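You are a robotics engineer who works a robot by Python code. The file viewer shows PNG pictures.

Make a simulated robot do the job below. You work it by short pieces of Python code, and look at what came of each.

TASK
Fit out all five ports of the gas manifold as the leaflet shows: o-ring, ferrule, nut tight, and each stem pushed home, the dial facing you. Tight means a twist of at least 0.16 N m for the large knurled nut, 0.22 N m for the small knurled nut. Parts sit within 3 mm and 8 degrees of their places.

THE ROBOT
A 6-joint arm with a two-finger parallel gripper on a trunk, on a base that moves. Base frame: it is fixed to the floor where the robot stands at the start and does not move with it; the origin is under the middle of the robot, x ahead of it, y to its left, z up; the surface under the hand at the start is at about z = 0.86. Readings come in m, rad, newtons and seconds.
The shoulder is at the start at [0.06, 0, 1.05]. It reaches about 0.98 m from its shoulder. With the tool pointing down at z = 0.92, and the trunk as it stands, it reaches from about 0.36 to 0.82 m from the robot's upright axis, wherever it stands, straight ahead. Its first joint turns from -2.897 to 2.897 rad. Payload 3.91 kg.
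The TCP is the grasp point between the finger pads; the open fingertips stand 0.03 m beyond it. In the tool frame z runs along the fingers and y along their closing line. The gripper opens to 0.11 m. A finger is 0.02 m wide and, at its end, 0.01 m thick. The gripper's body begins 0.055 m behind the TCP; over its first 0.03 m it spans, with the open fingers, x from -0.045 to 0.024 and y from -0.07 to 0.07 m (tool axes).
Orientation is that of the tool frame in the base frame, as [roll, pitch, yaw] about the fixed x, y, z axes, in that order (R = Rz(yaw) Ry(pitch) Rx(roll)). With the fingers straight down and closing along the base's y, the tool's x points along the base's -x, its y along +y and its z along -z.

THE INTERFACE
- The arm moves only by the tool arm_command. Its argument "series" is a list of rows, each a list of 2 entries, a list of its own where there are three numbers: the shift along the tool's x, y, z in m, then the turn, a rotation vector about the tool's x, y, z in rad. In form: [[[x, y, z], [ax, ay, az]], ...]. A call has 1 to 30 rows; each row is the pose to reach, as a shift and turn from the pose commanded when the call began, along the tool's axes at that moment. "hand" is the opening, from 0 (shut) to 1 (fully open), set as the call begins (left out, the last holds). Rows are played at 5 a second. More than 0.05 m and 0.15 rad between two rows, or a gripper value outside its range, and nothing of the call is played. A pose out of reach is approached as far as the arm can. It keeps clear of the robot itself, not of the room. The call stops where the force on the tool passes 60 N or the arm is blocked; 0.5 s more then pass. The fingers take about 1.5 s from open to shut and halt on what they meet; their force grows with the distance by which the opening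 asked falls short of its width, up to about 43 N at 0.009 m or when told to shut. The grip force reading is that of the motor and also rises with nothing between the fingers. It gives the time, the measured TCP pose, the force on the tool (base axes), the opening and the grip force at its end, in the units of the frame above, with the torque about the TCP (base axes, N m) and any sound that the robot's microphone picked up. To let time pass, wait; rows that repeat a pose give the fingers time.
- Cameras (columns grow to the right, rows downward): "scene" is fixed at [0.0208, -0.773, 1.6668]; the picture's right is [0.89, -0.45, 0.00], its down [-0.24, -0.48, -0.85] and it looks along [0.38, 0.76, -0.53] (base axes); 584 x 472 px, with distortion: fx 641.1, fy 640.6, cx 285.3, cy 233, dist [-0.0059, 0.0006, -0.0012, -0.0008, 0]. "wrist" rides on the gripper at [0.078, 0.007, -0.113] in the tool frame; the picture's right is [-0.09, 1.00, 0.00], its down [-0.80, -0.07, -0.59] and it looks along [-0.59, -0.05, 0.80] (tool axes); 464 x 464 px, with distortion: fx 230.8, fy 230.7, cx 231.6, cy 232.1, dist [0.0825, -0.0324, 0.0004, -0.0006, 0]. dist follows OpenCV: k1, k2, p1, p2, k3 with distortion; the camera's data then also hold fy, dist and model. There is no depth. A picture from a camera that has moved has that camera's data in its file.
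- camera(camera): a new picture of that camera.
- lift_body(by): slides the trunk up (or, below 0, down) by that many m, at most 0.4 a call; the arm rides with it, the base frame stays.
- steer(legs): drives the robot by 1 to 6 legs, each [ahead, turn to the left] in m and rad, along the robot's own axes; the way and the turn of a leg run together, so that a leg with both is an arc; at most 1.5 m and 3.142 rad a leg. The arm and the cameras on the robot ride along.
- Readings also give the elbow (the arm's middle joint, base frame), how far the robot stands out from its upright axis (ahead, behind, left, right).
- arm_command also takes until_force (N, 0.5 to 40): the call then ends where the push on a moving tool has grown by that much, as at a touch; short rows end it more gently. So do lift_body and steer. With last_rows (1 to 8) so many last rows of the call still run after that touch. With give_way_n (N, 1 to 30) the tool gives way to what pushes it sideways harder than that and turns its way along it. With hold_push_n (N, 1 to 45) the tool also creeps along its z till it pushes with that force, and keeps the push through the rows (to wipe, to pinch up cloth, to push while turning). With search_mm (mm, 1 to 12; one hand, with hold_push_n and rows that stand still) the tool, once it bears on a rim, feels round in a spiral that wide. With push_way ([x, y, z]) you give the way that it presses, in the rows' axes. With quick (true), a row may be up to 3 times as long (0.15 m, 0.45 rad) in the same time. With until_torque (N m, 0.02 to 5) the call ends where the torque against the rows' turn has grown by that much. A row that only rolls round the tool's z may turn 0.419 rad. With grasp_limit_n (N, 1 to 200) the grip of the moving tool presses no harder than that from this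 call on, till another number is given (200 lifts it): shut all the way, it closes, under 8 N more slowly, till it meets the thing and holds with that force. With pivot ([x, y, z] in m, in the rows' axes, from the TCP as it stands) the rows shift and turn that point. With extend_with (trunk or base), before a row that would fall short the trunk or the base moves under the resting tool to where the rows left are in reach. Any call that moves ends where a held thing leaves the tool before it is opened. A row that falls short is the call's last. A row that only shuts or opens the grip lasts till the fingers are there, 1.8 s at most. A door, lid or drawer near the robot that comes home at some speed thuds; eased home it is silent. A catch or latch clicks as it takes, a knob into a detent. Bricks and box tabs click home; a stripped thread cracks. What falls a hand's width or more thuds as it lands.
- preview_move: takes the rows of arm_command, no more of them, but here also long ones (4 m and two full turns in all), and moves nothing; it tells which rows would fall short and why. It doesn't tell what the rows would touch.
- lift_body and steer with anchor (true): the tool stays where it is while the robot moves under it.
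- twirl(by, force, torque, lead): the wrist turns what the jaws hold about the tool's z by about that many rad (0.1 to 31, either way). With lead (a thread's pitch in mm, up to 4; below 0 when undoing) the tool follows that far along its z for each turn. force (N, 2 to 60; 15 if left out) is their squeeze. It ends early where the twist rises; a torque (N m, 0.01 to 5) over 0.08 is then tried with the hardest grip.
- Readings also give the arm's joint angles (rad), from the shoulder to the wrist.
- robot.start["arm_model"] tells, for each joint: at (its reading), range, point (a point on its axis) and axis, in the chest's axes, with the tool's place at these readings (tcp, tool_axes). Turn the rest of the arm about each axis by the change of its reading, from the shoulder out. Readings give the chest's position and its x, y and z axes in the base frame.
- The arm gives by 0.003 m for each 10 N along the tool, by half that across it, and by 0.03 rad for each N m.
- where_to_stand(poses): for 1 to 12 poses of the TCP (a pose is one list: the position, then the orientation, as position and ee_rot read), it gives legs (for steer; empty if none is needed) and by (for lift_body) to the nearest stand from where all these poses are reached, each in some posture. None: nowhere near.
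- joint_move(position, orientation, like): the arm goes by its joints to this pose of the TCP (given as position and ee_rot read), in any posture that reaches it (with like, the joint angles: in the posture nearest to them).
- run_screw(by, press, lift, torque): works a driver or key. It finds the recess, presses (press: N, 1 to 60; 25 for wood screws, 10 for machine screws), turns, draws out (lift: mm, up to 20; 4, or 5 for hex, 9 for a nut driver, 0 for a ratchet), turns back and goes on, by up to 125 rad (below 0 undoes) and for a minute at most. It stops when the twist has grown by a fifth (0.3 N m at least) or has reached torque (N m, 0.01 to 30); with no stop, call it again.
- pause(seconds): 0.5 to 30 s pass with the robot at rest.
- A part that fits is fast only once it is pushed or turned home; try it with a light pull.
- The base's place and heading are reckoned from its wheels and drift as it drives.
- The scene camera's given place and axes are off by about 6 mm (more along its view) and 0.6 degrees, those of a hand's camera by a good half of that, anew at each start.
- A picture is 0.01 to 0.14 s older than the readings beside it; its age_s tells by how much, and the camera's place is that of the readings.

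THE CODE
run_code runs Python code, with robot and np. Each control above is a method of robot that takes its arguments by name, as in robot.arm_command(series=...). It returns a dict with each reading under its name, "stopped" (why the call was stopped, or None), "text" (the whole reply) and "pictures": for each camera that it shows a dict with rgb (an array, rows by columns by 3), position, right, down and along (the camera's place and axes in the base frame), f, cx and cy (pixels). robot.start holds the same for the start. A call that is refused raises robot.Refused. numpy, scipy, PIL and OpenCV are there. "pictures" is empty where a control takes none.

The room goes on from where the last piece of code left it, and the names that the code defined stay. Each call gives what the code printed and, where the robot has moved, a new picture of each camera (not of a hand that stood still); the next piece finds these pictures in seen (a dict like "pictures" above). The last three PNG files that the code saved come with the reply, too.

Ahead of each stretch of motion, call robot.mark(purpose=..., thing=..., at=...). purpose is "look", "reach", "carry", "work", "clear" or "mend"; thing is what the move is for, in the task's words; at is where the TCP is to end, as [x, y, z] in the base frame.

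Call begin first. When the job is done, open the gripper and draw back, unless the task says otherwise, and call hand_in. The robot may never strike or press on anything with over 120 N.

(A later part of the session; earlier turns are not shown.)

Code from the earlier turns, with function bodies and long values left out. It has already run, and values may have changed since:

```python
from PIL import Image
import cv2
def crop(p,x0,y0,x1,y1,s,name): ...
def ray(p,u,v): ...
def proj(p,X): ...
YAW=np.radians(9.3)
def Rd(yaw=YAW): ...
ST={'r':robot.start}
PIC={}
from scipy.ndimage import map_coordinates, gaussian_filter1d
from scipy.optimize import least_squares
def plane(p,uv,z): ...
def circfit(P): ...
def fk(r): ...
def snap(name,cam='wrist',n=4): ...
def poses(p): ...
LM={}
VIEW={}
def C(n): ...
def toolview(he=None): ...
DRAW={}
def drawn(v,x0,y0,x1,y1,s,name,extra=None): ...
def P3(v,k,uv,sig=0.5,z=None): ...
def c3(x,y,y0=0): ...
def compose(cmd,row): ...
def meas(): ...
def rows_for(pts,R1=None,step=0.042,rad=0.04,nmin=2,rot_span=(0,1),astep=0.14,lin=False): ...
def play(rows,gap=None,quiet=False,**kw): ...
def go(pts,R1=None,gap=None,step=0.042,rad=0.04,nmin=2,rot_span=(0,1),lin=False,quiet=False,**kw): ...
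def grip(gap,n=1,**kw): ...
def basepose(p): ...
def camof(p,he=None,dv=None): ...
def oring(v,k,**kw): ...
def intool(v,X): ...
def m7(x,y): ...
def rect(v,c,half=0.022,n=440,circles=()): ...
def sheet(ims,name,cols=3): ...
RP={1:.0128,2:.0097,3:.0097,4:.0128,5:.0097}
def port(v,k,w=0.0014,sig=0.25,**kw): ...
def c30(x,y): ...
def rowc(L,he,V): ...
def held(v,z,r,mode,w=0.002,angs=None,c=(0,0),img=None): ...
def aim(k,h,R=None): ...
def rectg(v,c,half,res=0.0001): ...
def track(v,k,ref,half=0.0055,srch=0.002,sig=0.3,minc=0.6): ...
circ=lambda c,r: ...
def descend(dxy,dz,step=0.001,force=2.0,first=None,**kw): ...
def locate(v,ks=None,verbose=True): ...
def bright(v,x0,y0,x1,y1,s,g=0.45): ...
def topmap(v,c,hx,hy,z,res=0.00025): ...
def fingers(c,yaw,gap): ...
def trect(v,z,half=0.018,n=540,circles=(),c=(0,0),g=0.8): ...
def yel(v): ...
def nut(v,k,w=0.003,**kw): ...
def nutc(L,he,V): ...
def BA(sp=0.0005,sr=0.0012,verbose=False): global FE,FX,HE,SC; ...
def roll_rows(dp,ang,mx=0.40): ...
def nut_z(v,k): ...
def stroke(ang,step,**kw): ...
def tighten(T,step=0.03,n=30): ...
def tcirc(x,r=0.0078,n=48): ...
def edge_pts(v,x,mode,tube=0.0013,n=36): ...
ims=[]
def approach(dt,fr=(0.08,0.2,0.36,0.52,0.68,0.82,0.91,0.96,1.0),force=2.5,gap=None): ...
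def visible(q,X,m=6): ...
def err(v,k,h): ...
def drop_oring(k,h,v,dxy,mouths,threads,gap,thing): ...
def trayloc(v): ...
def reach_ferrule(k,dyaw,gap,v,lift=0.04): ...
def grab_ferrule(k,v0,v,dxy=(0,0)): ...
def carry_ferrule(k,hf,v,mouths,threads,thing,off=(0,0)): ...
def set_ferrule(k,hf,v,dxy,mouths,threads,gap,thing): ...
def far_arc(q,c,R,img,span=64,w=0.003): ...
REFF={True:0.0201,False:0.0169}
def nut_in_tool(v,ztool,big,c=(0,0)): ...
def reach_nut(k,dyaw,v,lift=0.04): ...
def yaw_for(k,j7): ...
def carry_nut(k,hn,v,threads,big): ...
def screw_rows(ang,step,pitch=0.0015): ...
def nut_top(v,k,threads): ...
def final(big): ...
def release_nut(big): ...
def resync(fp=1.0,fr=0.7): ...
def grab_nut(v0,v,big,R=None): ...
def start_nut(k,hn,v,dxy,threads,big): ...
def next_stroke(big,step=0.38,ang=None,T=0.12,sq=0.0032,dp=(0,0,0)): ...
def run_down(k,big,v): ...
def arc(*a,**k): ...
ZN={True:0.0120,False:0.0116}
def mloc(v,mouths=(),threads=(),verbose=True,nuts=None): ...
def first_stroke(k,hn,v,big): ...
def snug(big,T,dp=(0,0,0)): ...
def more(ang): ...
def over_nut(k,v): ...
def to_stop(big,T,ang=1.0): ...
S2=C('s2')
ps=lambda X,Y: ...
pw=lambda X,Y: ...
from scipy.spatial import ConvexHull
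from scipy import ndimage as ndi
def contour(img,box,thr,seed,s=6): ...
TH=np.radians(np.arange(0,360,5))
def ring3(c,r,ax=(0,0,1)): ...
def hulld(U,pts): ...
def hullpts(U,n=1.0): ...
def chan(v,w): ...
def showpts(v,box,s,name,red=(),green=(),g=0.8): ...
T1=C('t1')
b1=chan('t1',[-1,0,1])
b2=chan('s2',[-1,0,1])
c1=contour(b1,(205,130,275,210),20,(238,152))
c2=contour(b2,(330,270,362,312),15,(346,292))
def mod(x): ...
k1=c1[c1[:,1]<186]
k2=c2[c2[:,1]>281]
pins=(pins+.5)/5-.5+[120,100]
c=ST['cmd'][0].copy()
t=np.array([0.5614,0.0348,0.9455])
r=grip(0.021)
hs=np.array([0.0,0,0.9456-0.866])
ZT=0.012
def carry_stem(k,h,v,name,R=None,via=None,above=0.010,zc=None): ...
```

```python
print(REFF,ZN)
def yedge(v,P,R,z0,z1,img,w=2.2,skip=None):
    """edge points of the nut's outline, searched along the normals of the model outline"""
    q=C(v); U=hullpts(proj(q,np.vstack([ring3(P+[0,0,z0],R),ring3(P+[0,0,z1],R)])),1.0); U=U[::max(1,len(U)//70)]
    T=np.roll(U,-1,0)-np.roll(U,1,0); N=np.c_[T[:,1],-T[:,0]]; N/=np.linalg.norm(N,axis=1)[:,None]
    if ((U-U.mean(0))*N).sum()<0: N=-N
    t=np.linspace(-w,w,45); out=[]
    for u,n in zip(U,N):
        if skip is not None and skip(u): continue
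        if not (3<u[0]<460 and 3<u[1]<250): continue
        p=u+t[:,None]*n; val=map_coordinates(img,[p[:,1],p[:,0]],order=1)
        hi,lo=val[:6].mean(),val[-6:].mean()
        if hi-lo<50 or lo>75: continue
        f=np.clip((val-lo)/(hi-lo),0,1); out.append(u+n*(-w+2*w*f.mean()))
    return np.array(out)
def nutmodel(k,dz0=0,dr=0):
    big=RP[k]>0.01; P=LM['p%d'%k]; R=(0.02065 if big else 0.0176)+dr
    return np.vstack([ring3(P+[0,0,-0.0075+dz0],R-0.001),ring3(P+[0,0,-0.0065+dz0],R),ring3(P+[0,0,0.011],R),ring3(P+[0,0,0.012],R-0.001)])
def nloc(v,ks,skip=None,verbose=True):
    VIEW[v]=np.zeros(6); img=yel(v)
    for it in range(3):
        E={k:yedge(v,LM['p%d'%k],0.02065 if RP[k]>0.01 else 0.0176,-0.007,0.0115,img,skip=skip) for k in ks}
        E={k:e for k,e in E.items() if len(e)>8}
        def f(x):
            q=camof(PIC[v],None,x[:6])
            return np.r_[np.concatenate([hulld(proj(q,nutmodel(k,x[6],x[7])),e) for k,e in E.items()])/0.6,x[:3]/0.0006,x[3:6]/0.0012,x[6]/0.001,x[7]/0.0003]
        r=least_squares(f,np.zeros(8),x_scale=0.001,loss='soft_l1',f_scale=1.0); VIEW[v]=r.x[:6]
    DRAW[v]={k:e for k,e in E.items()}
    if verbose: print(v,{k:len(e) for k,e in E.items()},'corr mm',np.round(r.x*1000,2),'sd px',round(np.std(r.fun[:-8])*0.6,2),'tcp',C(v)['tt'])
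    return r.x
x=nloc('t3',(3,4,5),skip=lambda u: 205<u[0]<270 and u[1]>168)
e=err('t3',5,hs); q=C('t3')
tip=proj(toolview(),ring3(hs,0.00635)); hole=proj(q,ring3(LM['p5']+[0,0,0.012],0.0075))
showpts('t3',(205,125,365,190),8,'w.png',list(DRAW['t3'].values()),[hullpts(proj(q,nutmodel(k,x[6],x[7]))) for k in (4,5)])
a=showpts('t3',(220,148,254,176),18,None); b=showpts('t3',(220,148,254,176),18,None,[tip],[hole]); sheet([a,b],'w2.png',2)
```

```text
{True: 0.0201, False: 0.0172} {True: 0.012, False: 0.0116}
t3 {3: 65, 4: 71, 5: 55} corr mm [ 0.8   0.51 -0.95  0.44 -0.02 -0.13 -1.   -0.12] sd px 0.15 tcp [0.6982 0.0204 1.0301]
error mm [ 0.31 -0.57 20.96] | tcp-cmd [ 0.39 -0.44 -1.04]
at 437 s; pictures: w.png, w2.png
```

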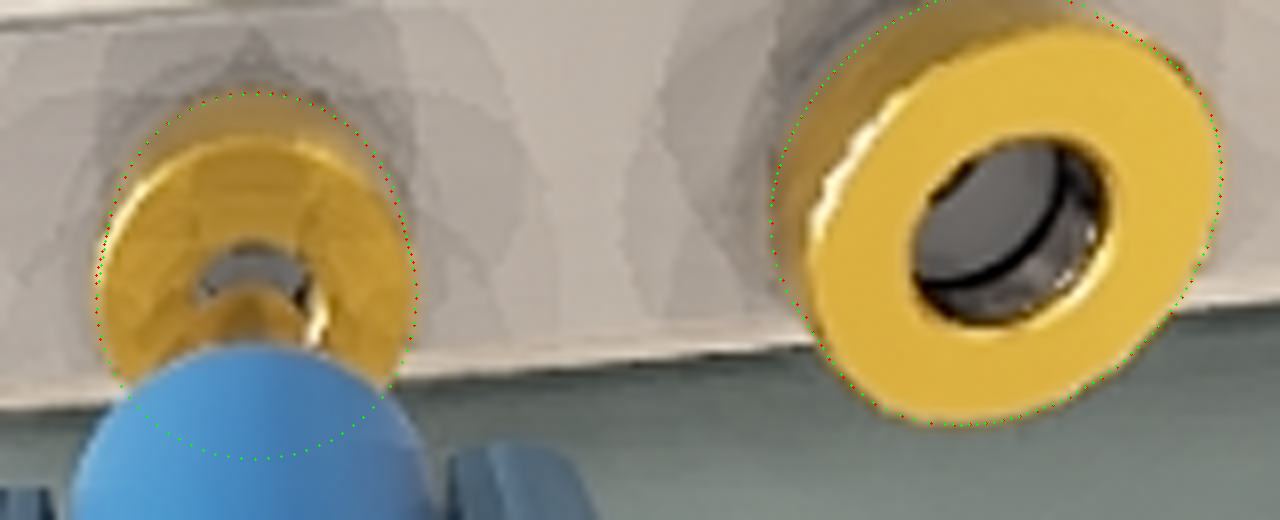

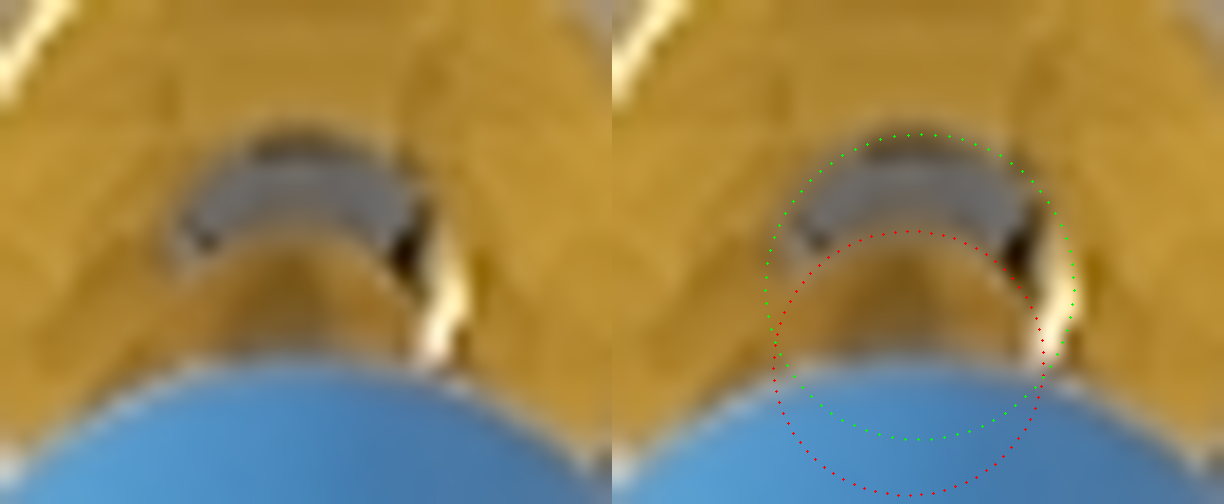

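```python
z0=ST['cmd'][0][2]
r=descend((-0.00025,0.0005),0.046,step=0.002,first=[0.002,0.005,0.0075,0.0095,0.011,0.0125,0.014],force=5)
print(r['text']); snap('t4')
x=nloc('t4',(3,4,5),skip=lambda u: 190<u[0]<285 and u[1]>168); e=err('t4',5,hs)
crop(PIC['t4'],170,110,330,230,6,'w.png')
```

```text
t 441.1 pos [0.6986, 0.0217, 0.9964] rot [-3.139, 0.005, -2.981] F [-0.1, -0.6, -1.3] T [-0.02, -0.02, 0.01] gap 0.0309 gf 42.4 stopped stopped in row 20: the force on the tool changed by as much as was asked; the commanded pose now lies on the row's line, as far along as the tool got
   > joints allow a turn about the tool's z of: [3.142, -2.793]
   > stopped in row 20: the force on the tool changed by as much as was asked; the commanded pose now lies on the row's line, as far along as the tool got
   meas [0.6981 0.0212 0.9966] meas-cmd [0. 0. 0.] rot err [-0.002  -0.0064 -0.0008]
clock: 441.1
position: [0.6986, 0.0217, 0.9964]
ee_rot: [-3.139, 0.005, -2.981]
wrist_force: [-0.1, -0.6, -1.3]
ft_torque: [-0.02, -0.02, 0.01]
finger_gap: 0.0309
gripper_force: 42.4
joint angles: [-0.035, 0.703, 0.0, 1.323, -0.003, 1.108, -0.126]
elbow: [0.3477, 0.0103, 1.3303]
joints allow a turn about the tool's z of: [3.142, -2.793]
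trunk travel left (down, up): [-0.475, 0.135]
robot x, y, heading: [-0.0002, 0.0005, -0.007]
stands out: [0.744, 0.26, 0.263, 0.263]
chest position: [0.0001, -0.0011, 1.05]
chest axes: [[1.0, 0.0, -0.0004], [0.0, 1.0, 0.0], [0.0004, 0.0, 1.0]]
stopped in row 20: the force on the tool changed by as much as was asked; the commanded pose now lies on the row's line, as far along as the tool got
t4 {3: 41, 4: 81, 5: 34} corr mm [ 0.08  0.08 -1.73  0.3   0.07 -0.22 -1.24 -0.13] sd px 0.13 tcp [0.6977 0.0212 0.9947]
error mm [  0.37   0.23 -14.43] | tcp-cmd [ 0.14 -0.16 -1.9 ]
at 441 s; pictures: scene, wrist, w.png
```

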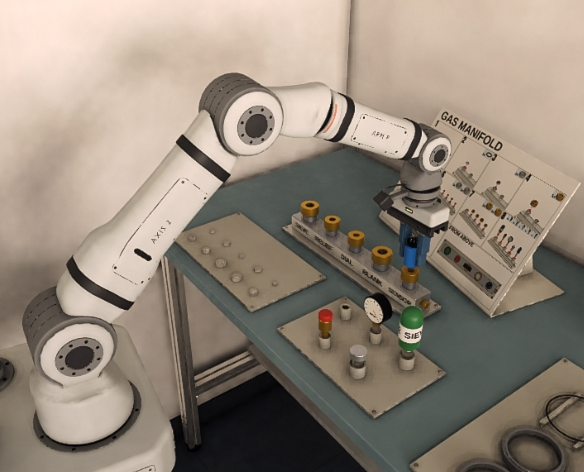

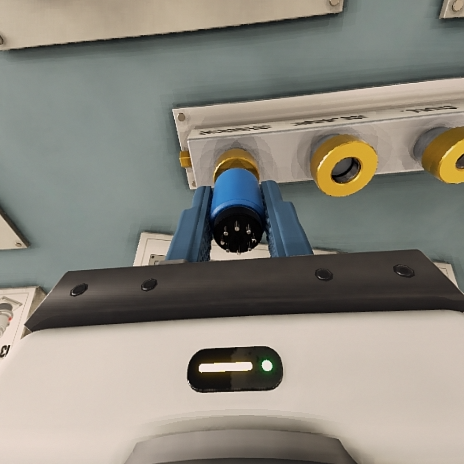

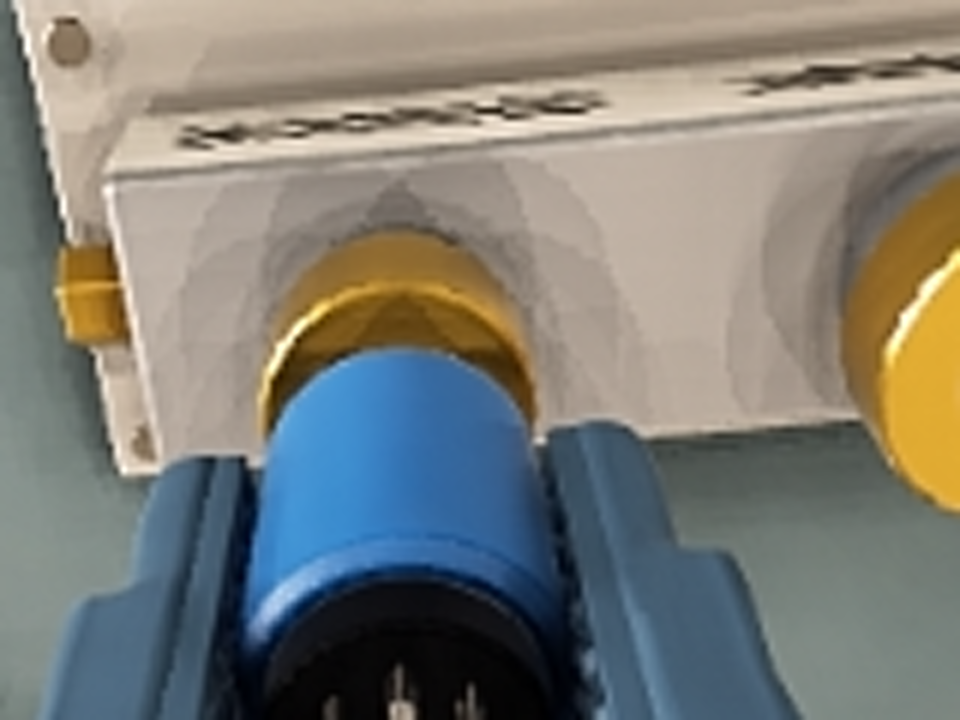

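```python
P=LM['p5']; robot.mark(purpose='work',thing='sensor stem',at=[float(P[0]),float(P[1]),0.99])
r=play([[[0,0,0],[0,0,0]]]*8,hold_push_n=22); print(r['text']); snap('t5')
x=nloc('t5',(3,4,5),skip=lambda u: 190<u[0]<285 and u[1]>168); e=err('t5',5,hs)
snap('s3','scene',n=8)
sheet([bright('t4',170,120,310,270,4,0.8),bright('t5',170,120,310,270,4,0.8)],'w.png',2)
crop(PIC['s3'],375,210,445,300,10,'s.png')
```

```text
t 442.9 pos [0.6965, 0.0213, 0.9828] rot [3.141, 0.007, -2.98] F [1.9, -0.2, 21.3] T [-0.04, 0.0, 0.0] gap 0.0309 gf 42.3 stopped None
   > mean force: [1.48, 0.2, 10.7]
   > joints allow a turn about the tool's z of: [3.142, -2.793]
   > heard: snap
   meas [0.6975 0.0213 0.9834] meas-cmd [0. 0. 0.] rot err [ 0.0011 -0.0075 -0.0015]
clock: 442.9
position: [0.6965, 0.0213, 0.9828]
ee_rot: [3.141, 0.007, -2.98]
wrist_force: [1.9, -0.2, 21.3]
mean force: [1.48, 0.2, 10.7]
ft_torque: [-0.04, 0.0, 0.0]
finger_gap: 0.0309
gripper_force: 42.3
joint angles: [-0.033, 0.721, 0.0, 1.332, 0.0, 1.082, -0.127]
elbow: [0.3505, 0.0103, 1.3257]
joints allow a turn about the tool's z of: [3.142, -2.793]
trunk travel left (down, up): [-0.475, 0.135]
robot x, y, heading: [-0.0002, 0.0005, -0.007]
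stands out: [0.744, 0.26, 0.263, 0.263]
chest position: [-0.0003, 0.0002, 1.0503]
chest axes: [[1.0, 0.0, 0.0015], [0.0, 1.0, 0.0001], [-0.0015, -0.0001, 1.0]]
heard: snap
t5 {3: 34, 4: 86, 5: 46} corr mm [ 0.   -0.53 -1.12 -0.24  0.    0.58 -1.34 -0.12] sd px 0.1 tcp [0.6977 0.0211 0.9824]
error mm [  0.45   0.28 -26.75] | tcp-cmd [ 0.18 -0.23 -0.94]
at 443 s; pictures: scene, wrist, w.png, s.png
```

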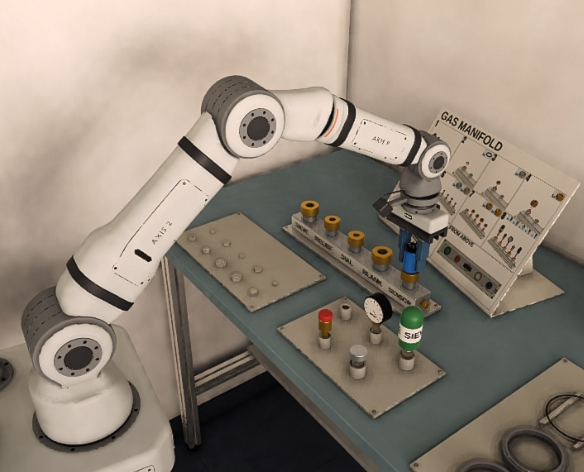

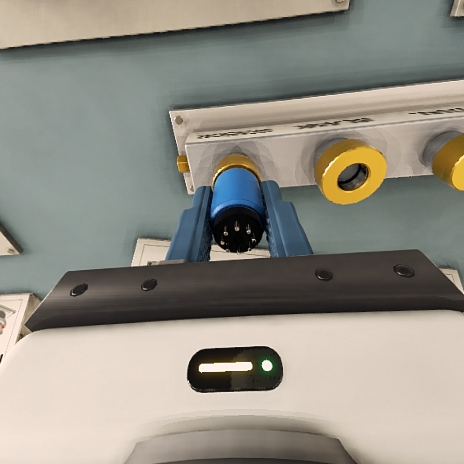

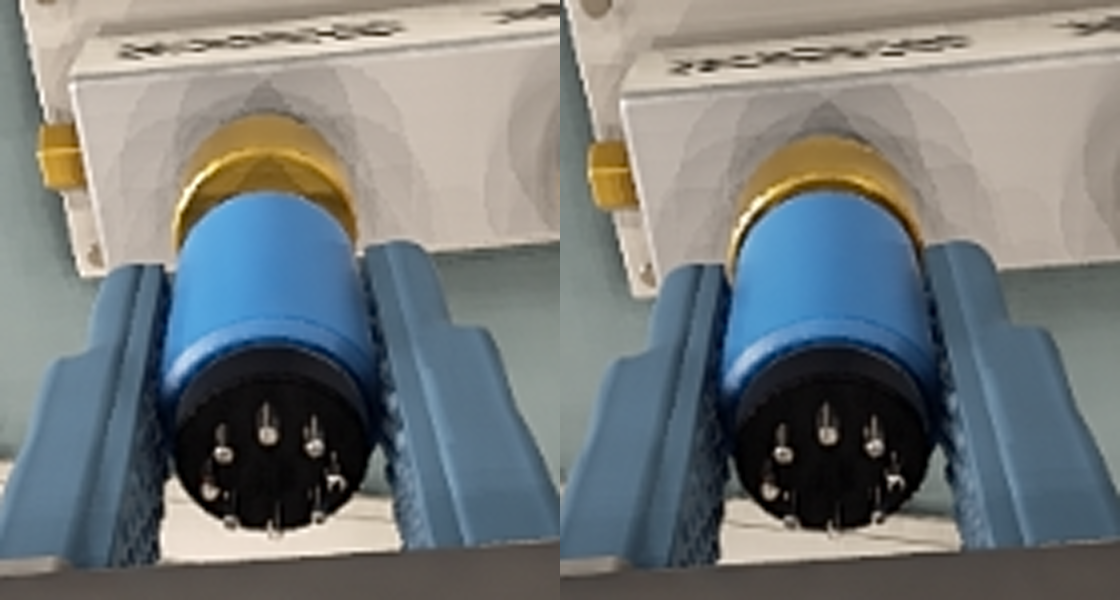

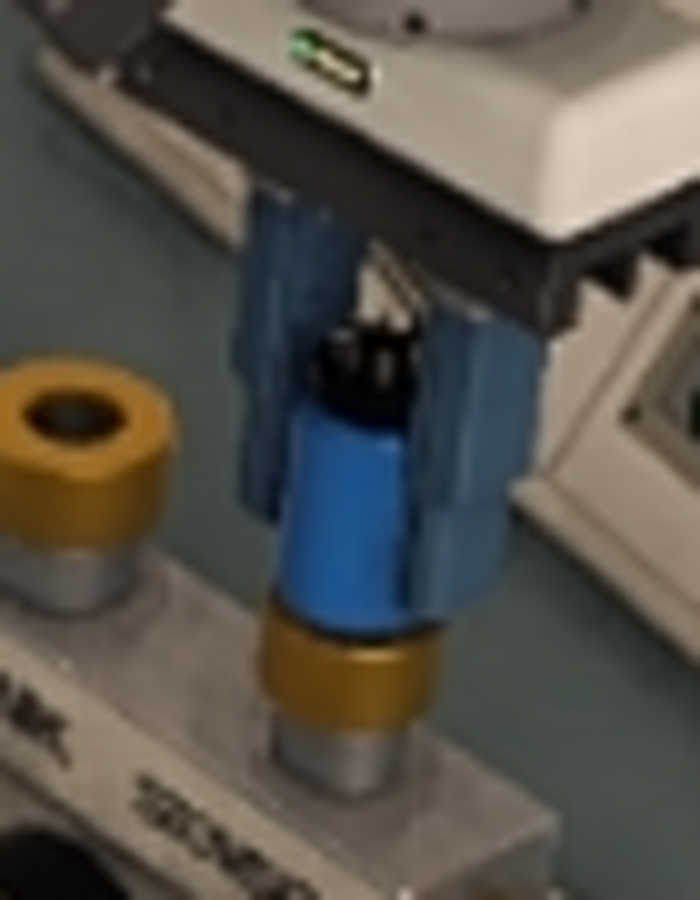

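```python
r=robot.camera(camera='wrist'); print(r['text'])
rows=[[[0,0,-z],[0,0,0]] for z in (0.002,0.004,0.0055,0.0068,0.0078,0.0078,0.0078)]
r=play(rows); print(r['text']); snap('t6')
x=nloc('t6',(3,4,5),skip=lambda u: 190<u[0]<285 and u[1]>168); e=err('t6',5,hs)
sheet([bright('t5',170,120,310,270,4,0.8),bright('t6',170,120,310,270,4,0.8)],'w.png',2)
```

```text
taken
t 444.4 pos [0.6966, 0.0211, 0.9828] rot [3.139, 0.005, -2.981] F [2.7, 0.6, 5.8] T [0.04, -0.16, 0.0] gap 0.0309 gf 42.4 stopped None
   > mean force: [2.62, 0.79, 5.55]
   > joints allow a turn about the tool's z of: [3.142, -2.793]
   meas [0.6972 0.0206 0.9834] meas-cmd [-0.3239 -0.7419 -7.77  ] rot err [ 0.0031 -0.0051 -0.0017]
clock: 444.4
position: [0.6966, 0.0211, 0.9828]
ee_rot: [3.139, 0.005, -2.981]
wrist_force: [2.7, 0.6, 5.8]
mean force: [2.62, 0.79, 5.55]
ft_torque: [0.04, -0.16, 0.0]
finger_gap: 0.0309
gripper_force: 42.4
joint angles: [-0.031, 0.717, 0.0, 1.335, 0.003, 1.084, -0.131]
elbow: [0.3505, 0.0091, 1.3258]
joints allow a turn about the tool's z of: [3.142, -2.793]
trunk travel left (down, up): [-0.475, 0.135]
robot x, y, heading: [-0.0002, 0.0005, -0.007]
stands out: [0.744, 0.26, 0.263, 0.263]
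chest position: [0.0002, -0.0003, 1.0499]
chest axes: [[1.0, 0.0, 0.0], [0.0, 1.0, -0.0001], [0.0, 0.0001, 1.0]]
t6 {3: 35, 4: 85, 5: 46} corr mm [ 0.37  0.28 -1.32 -0.38 -0.12  1.07 -1.29 -0.12] sd px 0.1 tcp [0.6978 0.0207 0.9825]
error mm [  0.37   0.14 -26.69] | tcp-cmd [ 0.26 -0.57 -8.67]
at 444 s; pictures: scene, wrist, w.png
```

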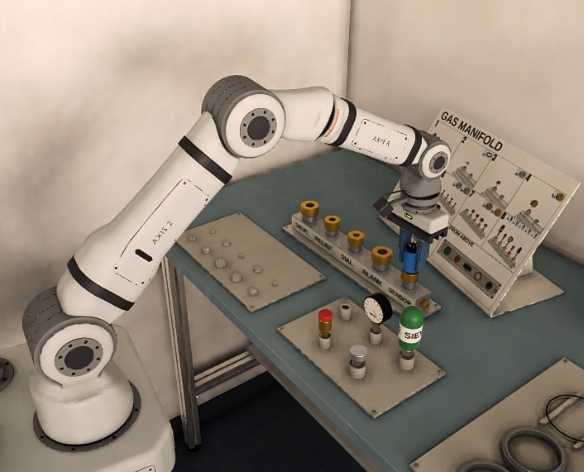

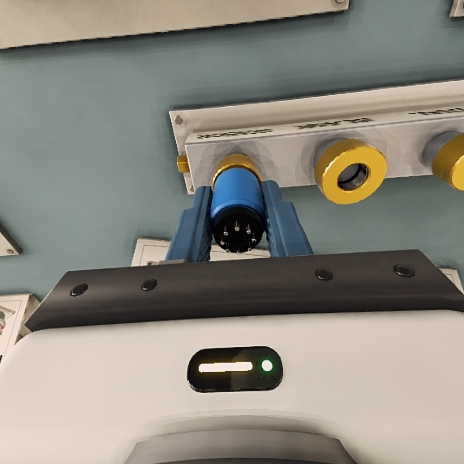

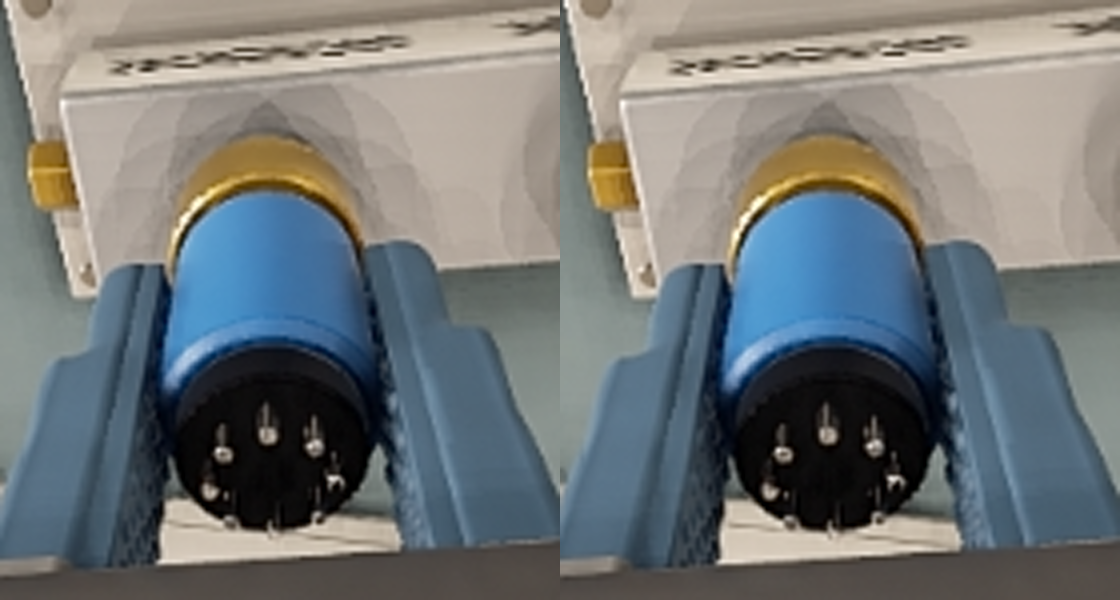

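```python
rows=[[[0,0,-z],[0,0,0]] for z in (0.002,0.004,0.0053,0.0053,0.0053)]
r=play(rows); snap('t7')
x=nloc('t7',(3,4,5),skip=lambda u: 190<u[0]<285 and u[1]>168); e=err('t7',5,hs)
sheet([bright('t5',170,120,310,270,4,0.8),bright('t7',170,120,310,270,4,0.8)],'w.png',2)
```

```text
t 445.5 pos [0.6969, 0.0212, 0.9828] rot [3.139, 0.002, -2.982] F [2.3, 0.9, -3.7] T [0.0, -0.17, 0.02] gap 0.0309 gf 42.5 stopped None
   > mean force: [2.55, 1.03, -3.69]
   > joints allow a turn about the tool's z of: [3.142, -2.793]
   meas [0.6974 0.0214 0.9837] meas-cmd [ -0.088   0.1   -12.755] rot err [ 0.0024 -0.0017 -0.002 ]
t7 {3: 35, 4: 85, 5: 46} corr mm [ 0.27 -0.54 -1.63 -0.38 -0.05  0.97 -1.32 -0.12] sd px 0.11 tcp [0.6981 0.021  0.9825]
error mm [  0.4    0.32 -26.71] | tcp-cmd [  0.55  -0.31 -13.99]
at 446 s; pictures: scene, wrist, w.png
```

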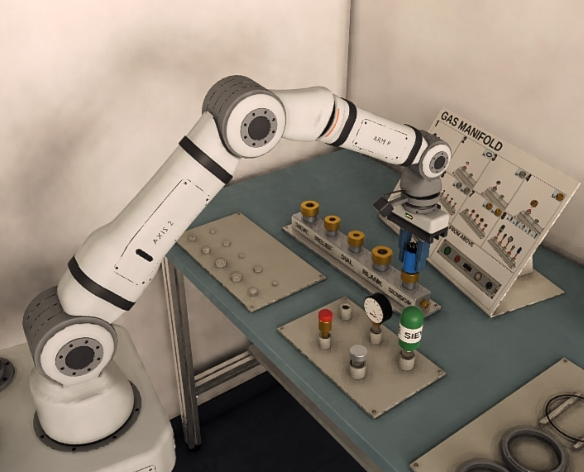

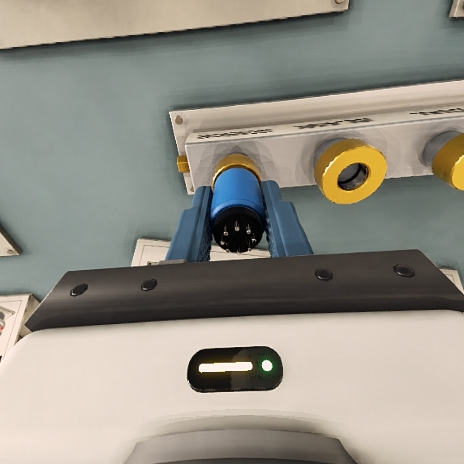

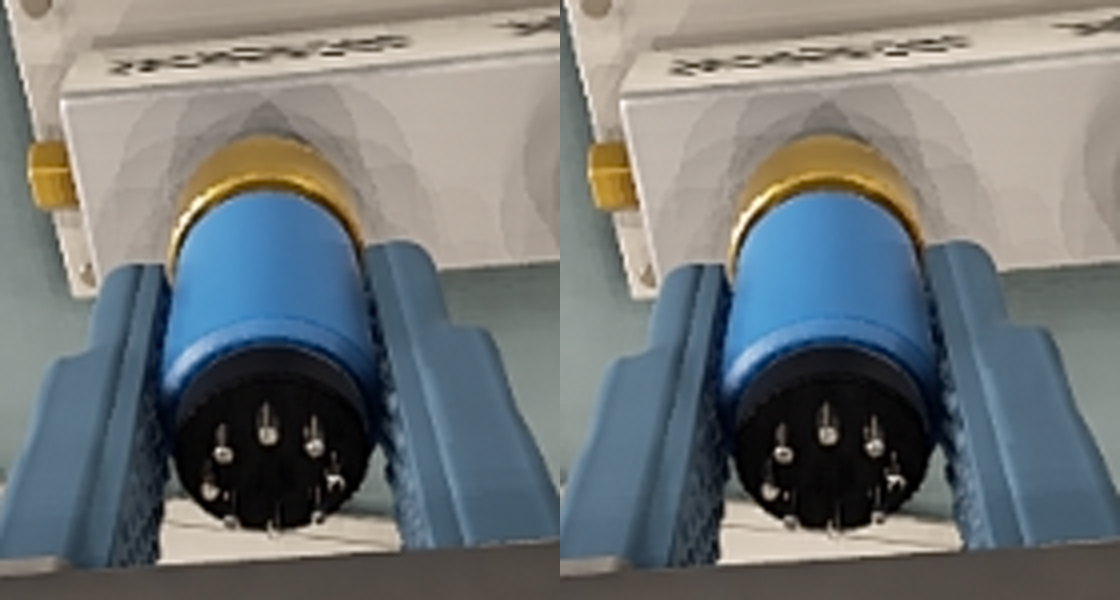

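```python
def dialface(x):  # x,y,z of the face centre, yaw, radius
    n=np.array([np.cos(x[3]),np.sin(x[3]),0]); return ring3(x[:3],x[4],n)
obs={}
for v,box,seed,thr in [('t1',(85,150,175,200),(120,176),None),('t2o',(20,175,150,250),(70,220),None),('s2',(358,290,392,330),(371,305),None),('w0',(255,200,298,230),(277,218),None)]:
    g=chan(v,[1/3,1/3,1/3]); print(v,g[seed[1],seed[0]])
ims=[bright('t1',80,135,190,225,6,0.8),bright('t2o',20,155,185,290,4,0.8)]
sheet(ims,'w.png',2)
```

```text
t1 228.91666666666669
t2o 229.58333333333331
s2 178.7222222222222
Traceback (most recent call last):
  File "code137", line 5, in <module>
    g=chan(v,[1/3,1/3,1/3]); print(v,g[seed[1],seed[0]])
  File "code129", line 23, in chan
    def chan(v,w): return np.mean(PIC[v]['raw'],0)@np.array(w,float)
                                  ~~~~~~^^^^^^^
KeyError: 'raw'
at 446 s; pictures: none, as the robot has not moved
```

```python
PIC['w0'].setdefault('raw',[PIC['w0']['rgb'].astype(float)])
obs={}
for v,box,seed,thr in [('t1',(85,150,175,200),(112,176),150),('t2o',(20,175,150,250),(70,222),150),('s2',(358,290,392,330),(371,305),115),('w0',(255,200,298,230),(277,218),150)]:
    g=chan(v,[1/3,1/3,1/3]); print(v,g[seed[1],seed[0]])
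ims=[bright('t1',80,135,190,225,6,0.8),bright('t2o',20,155,185,290,4,0.8)]
sheet(ims,'w.png',2)
```

```text
t1 228.33333333333331
t2o 229.83333333333334
s2 178.7222222222222
w0 222.0
at 446 s; pictures: w.png
```

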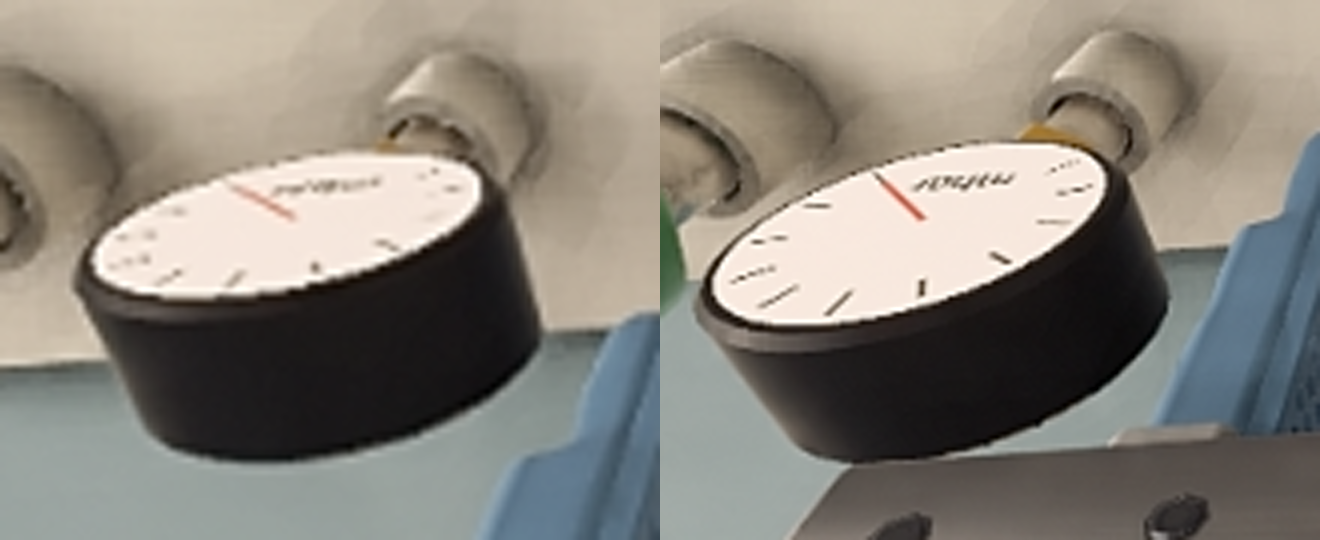

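```python
def edges(v,M,img,w=2.0,mind=25,skip=None,q=None,n=80):
    """edge points near the hull of the model points M; img is high inside"""
    q=C(v) if q is None else q; U=hullpts(proj(q,M),0.7); U=U[::max(1,len(U)//n)]
    T=np.roll(U,-1,0)-np.roll(U,1,0); N=np.c_[T[:,1],-T[:,0]]; N/=np.linalg.norm(N,axis=1)[:,None]
    if ((U-U.mean(0))*N).sum()<0: N=-N
    t=np.linspace(-w,w,41); out=[]
    for u,nn in zip(U,N):
        if skip is not None and skip(u): continue
        p=u+t[:,None]*nn; val=gaussian_filter1d(map_coordinates(img,[p[:,1],p[:,0]],order=1),2.5,mode='nearest')
        s=-np.gradient(val); i=int(s.argmax())
        if i<3 or i>37 or val[:i].max()-val[i:].min()<mind: continue
        ww=np.clip(s-0.5*s[i],0,None)*(abs(np.arange(41)-i)<12); out.append(u+nn*(t*ww).sum()/ww.sum())
    return np.array(out).reshape(-1,2)
def dface(x): n=np.array([np.cos(x[3]),np.sin(x[3]),0]); return ring3(x[:3],x[4],n)
def dcase(x):
    n=np.array([np.cos(x[3]),np.sin(x[3]),0]); c=np.array(x[:3])
    return np.vstack([ring3(c+n*0.0003,x[5]-0.001,n),ring3(c+n*0.0013,x[5],n),ring3(c+n*(x[6]-0.001),x[5],n),ring3(c+n*x[6],x[5]-0.001,n)])
x=np.array([0.5643,-0.0498,0.941,YAW,0.023,0.025,0.021]); V=['t1','t2o','s2','w0']; G={v:chan(v,[1/3,1/3,1/3]) for v in V}
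for it,w in enumerate((5,3.5,2.5,1.6,1.6)):
    EF={v:edges(v,dface(x),G[v],w,60) for v in V}; EC={v:edges(v,dcase(x),-G[v],w,35) for v in V}
    EC={v:e[hulld(proj(C(v),dface(x)),e)>2.5] for v,e in EC.items()}
    f=lambda x: np.concatenate([np.r_[hulld(proj(C(v),dface(x)),EF[v]),hulld(proj(C(v),dcase(x)),EC[v])] for v in V])
    r=least_squares(f,x,loss='soft_l1',f_scale=0.3,x_scale=[.001,.001,.001,.02,.001,.001,.001]); x=r.x
print(x,'yaw',np.degrees(x[3]),np.median(abs(r.fun))); DIAL=x.copy()
print('axis',x[:2]+np.array([np.cos(x[3]),np.sin(x[3])])*x[6]/2)
sheet([showpts(v,b,s,None,[EF[v],EC[v]],[hullpts(proj(C(v),dface(x))),hullpts(proj(C(v),dcase(x)))]) for v,b,s in [('t1',(80,135,190,225),6),('t2o',(20,155,185,290),4),('s2',(350,285,405,330),12),('w0',(250,195,305,240),12)]],'w.png',2)
```

```text
[ 0.5628 -0.0507  0.9417  0.1527  0.0241  0.0267  0.0218] yaw 8.749537152081407 0.2257081848786271
axis [ 0.5736 -0.049 ]
at 446 s; pictures: w.png
```

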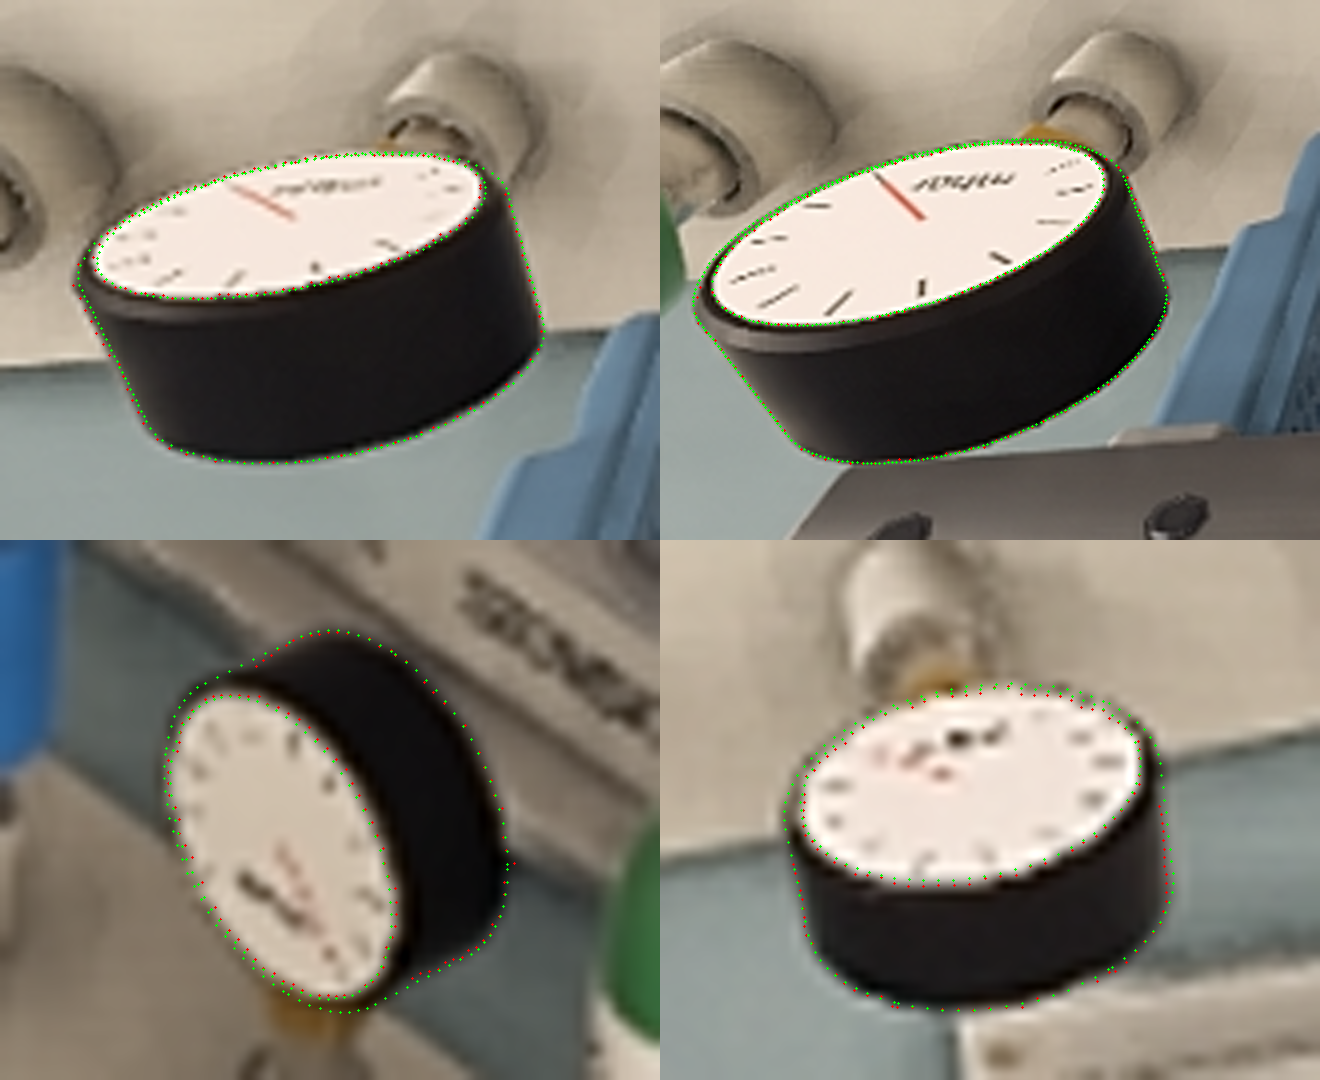

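```python
tv=toolview()
for X,Y in [(830,395),(862,410),(903,500),(950,503),(1000,600),(1090,765)]:
    o,d=ray(tv,120+(X+.5)/5-.5,100+(Y+.5)/5-.5); P=o+d*(0.010-o[0])/d[0]; print('finger',P,'thick',round(P[1]-0.025,4))
def fitrev(model,x0,views,imgs,ws=(5,3.5,2.5,1.6,1.6),mind=20,skips={},prior=None):
    x=np.array(x0,float)
    for w in ws:
        E={v:edges(v,model(x),imgs[v],w,mind,skips.get(v)) for v in views}
        f=lambda y: np.concatenate([hulld(proj(C(v),model(y)),E[v]) for v in views]+[(y-x0)/0.01 if prior is None else (y-x0)/prior])
        r=least_squares(f,x,loss='soft_l1',f_scale=0.3,x_scale=0.001); x=r.x
    print(x,'med res',np.median(abs(r.fun))); return x,E
cyl=lambda x,ch=0.001: np.vstack([ring3([x[0],x[1],x[3]],x[2]-ch),ring3([x[0],x[1],x[3]+ch],x[2]),ring3([x[0],x[1],x[4]-ch],x[2]),ring3([x[0],x[1],x[4]],x[2]-ch)])
V=['t1','s2','w0']
REL,E=fitrev(cyl,[0.4828,-0.0187,0.013,0.934,0.944],V,{v:chan(v,[1,-1.4,0.4]) for v in V})
a=[showpts('t1',(125,0,205,90),6,None,[E['t1']],[hullpts(proj(C('t1'),cyl(REL)))])]
BLK,E=fitrev(cyl,[0.4971,-0.1066,0.015,0.906,0.9195],V,{v:chan(v,[-1,0,1]) for v in V},mind=8)
a.append(showpts('t1',(2,10,82,100),6,None,[E['t1']],[hullpts(proj(C('t1'),cyl(BLK)))]))
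a.append(showpts('s2',(338,335,378,380),12,None,[E['s2']],[hullpts(proj(C('s2'),cyl(BLK)))]))
def caps(x):
    out=[]
    for an in np.radians([0,15,30,45,60,75,88]):
        out+=[ring3([x[0],x[1],x[4]+x[2]*np.sin(an)],x[2]*np.cos(an)),ring3([x[0],x[1],x[3]-x[2]*np.sin(an)],x[2]*np.cos(an))]
    return np.vstack(out)
SIV,E=fitrev(caps,[0.5874,-0.1281,0.020,0.925,0.9743],V,{v:chan(v,[-0.7,1,-0.3]) for v in V},skips={'t1':lambda u:u[0]<5})
a.append(showpts('t1',(2,150,82,240),6,None,[E['t1']],[hullpts(proj(C('t1'),caps(SIV)))]))
a.append(showpts('s2',(390,300,443,360),9,None,[E['s2']],[hullpts(proj(C('s2'),caps(SIV)))]))
a.append(showpts('s2',(306,305,346,350),12,None,[],[hullpts(proj(C('s2'),cyl(REL)))]))
a=[cv2.resize(i,(480,540)) for i in a]; sheet(a,'w.png',3)
```

```text
finger [0.01   0.032  0.0283] thick 0.007
finger [0.01   0.035  0.0232] thick 0.01
finger [0.01   0.0348 0.0005] thick 0.0098
finger [ 0.01    0.0394 -0.001 ] thick 0.0144
finger [ 0.01    0.0392 -0.0195] thick 0.0142
finger [ 0.01    0.0392 -0.0425] thick 0.0142
[ 0.4834 -0.0177  0.0129  0.9317  0.941 ] med res 0.15430885827818486
[ 0.4974 -0.1067  0.0149  0.9063  0.9199] med res 0.16452483959304232
[ 0.5859 -0.1285  0.0188  0.924   0.9756] med res 0.17928525815781882
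at 446 s; pictures: w.png
```

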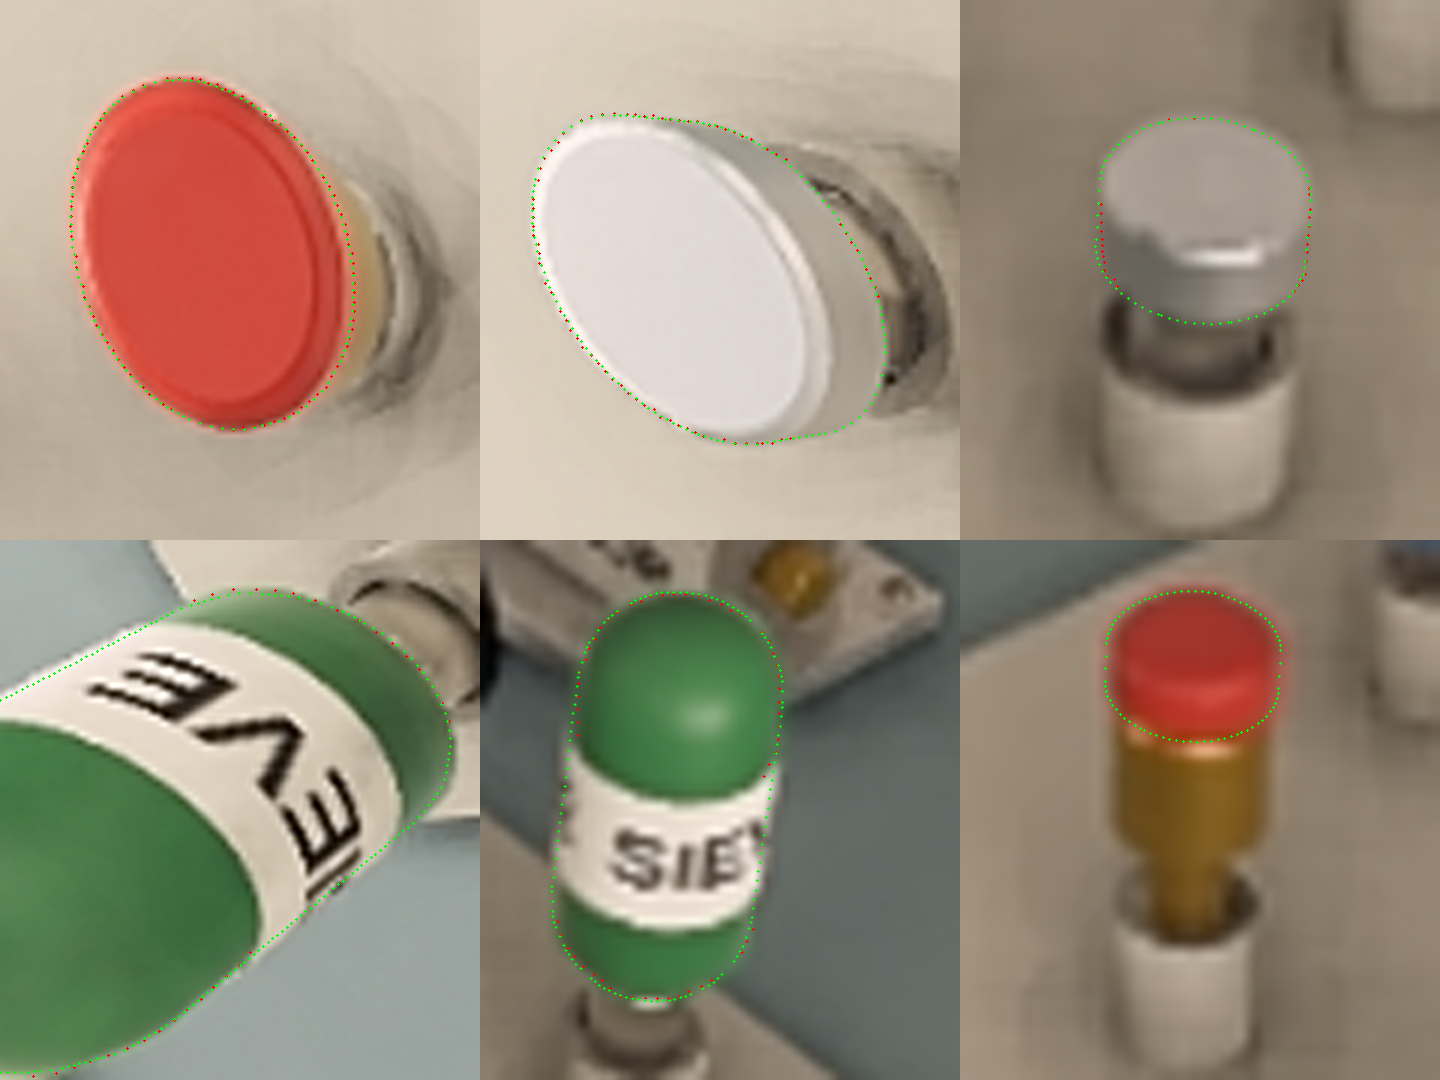

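```python
def let_go(name,gap):
    m,Rm=meas(); robot.mark(purpose='clear',thing=name,at=[float(m[0]),float(m[1]),float(m[2]+0.055)])
    grip(gap,quiet=True); resync(1.0,0.5)
let_go('sensor stem',0.048)
RDIAL=Rd(np.radians(8.8))
c=ST['cmd'][0].copy(); t=np.array([0.5738,-0.0490,0.9565]); print(c)
robot.mark(purpose='reach',thing='dial stem',at=list(map(float,t)))
go([[c[0],c[1],1.052],[t[0],t[1],1.045],t],RDIAL,gap=0.068,rad=0.035,step=0.036,rot_span=(0.2,0.7))
snap('u1'); q=C('u1'); print(q['tt'])
def fit_dial(v,x0,free=(0,1,3)):
    x=np.array(x0,float); G=chan(v,[1/3,1/3,1/3]); q=C(v); free=list(free)
    for w in (4,2.5,1.6):
        EF=edges(v,dface(x),G,w,60); EC=edges(v,dcase(x),-G,w,35,skip=lambda u:u[1]>250); EC=EC[hulld(proj(q,dface(x)),EC)>2.5]
        def f(y):
            z=x.copy(); z[free]=y; return np.r_[hulld(proj(q,dface(z)),EF),hulld(proj(q,dcase(z)),EC)]
        r=least_squares(f,x[free],loss='soft_l1',f_scale=0.3,x_scale=[.02 if i==3 else .001 for i in free]); x[free]=r.x
    ax=np.r_[x[:2]+np.array([np.cos(x[3]),np.sin(x[3])])*x[6]/2,x[2]]
    print(v,x,'yaw',np.degrees(x[3]),'res',np.median(abs(r.fun)),'centre in tool',intool(v,ax))
    return x,showpts(v,(160,130,320,270),4,None,[EF,EC],[hullpts(proj(q,dface(x))),hullpts(proj(q,dcase(x)))])
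x,im=fit_dial('u1',DIAL,(0,1,2,3)); sheet([im],'w.png',1)
```

```text
[0.6974 0.0218 0.9854]
t 449.0 pos [0.5744, -0.0492, 0.956] rot [-3.137, -0.001, -2.988] F [0.2, 0.0, -1.2] T [0.01, 0.02, 0.02] gap 0.068 gf 0.1 stopped None
   > joints allow a turn about the tool's z of: [3.142, -2.618]
   meas [ 0.5745 -0.0488  0.957 ] meas-cmd [0.6972 0.1684 0.4552] rot err [-0.005  -0.0004 -0.0004]
[ 0.5743 -0.0486  0.957 ]
u1 [ 0.563  -0.0499  0.943   0.1547  0.0241  0.0267  0.0218] yaw 8.86606043098976 res 0.13338282109125998 centre in tool [0.0006 0.0005 0.014 ]
at 449 s; pictures: scene, wrist, w.png
```

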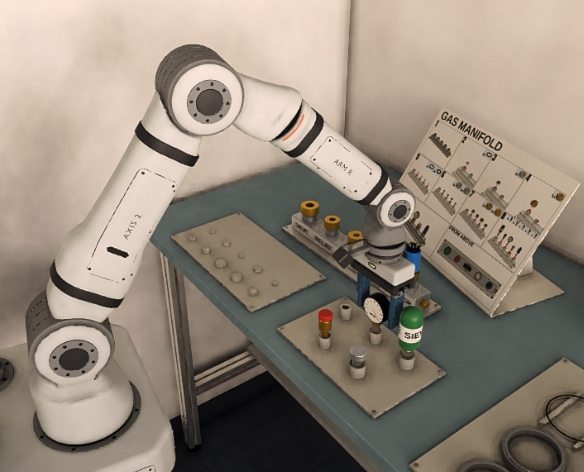

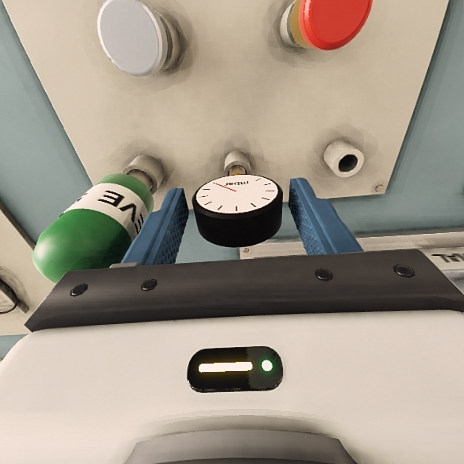

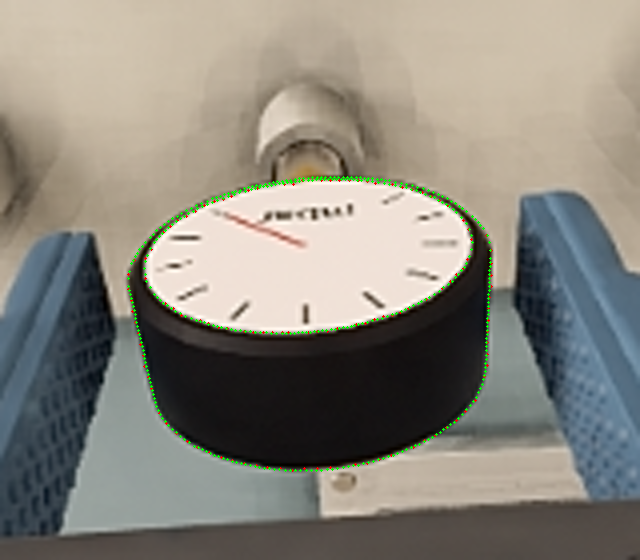

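```python
r=play([[[0.0002,0.0003,0],[0,0,0]]],0.043); snap('u2')
x,im=fit_dial('u2',x,(0,1,2,3)); sheet([bright('u1',160,130,320,270,4,0.8),bright('u2',160,130,320,270,4,0.8)],'w.png',2)
print(C('u2')['tt'])
```

```text
t 449.8 pos [0.5723, -0.0491, 0.9569] rot [-3.135, 0.001, -2.989] F [-1.2, 0.2, 0.4] T [-0.03, 0.03, 0.02] gap 0.0531 gf 42.1 stopped None
   > joints allow a turn about the tool's z of: [3.142, -2.618]
   meas [ 0.5731 -0.0488  0.9574] meas-cmd [-0.4909 -0.0573  0.864 ] rot err [-0.0057 -0.0011 -0.0009]
u2 [ 0.5627 -0.0507  0.9432  0.1528  0.0241  0.0267  0.0218] yaw 8.753312658600903 res 0.10570060842542262 centre in tool [-0.0001  0.      0.0144]
[ 0.5734 -0.049   0.9575]
at 450 s; pictures: scene, wrist, w.png
```

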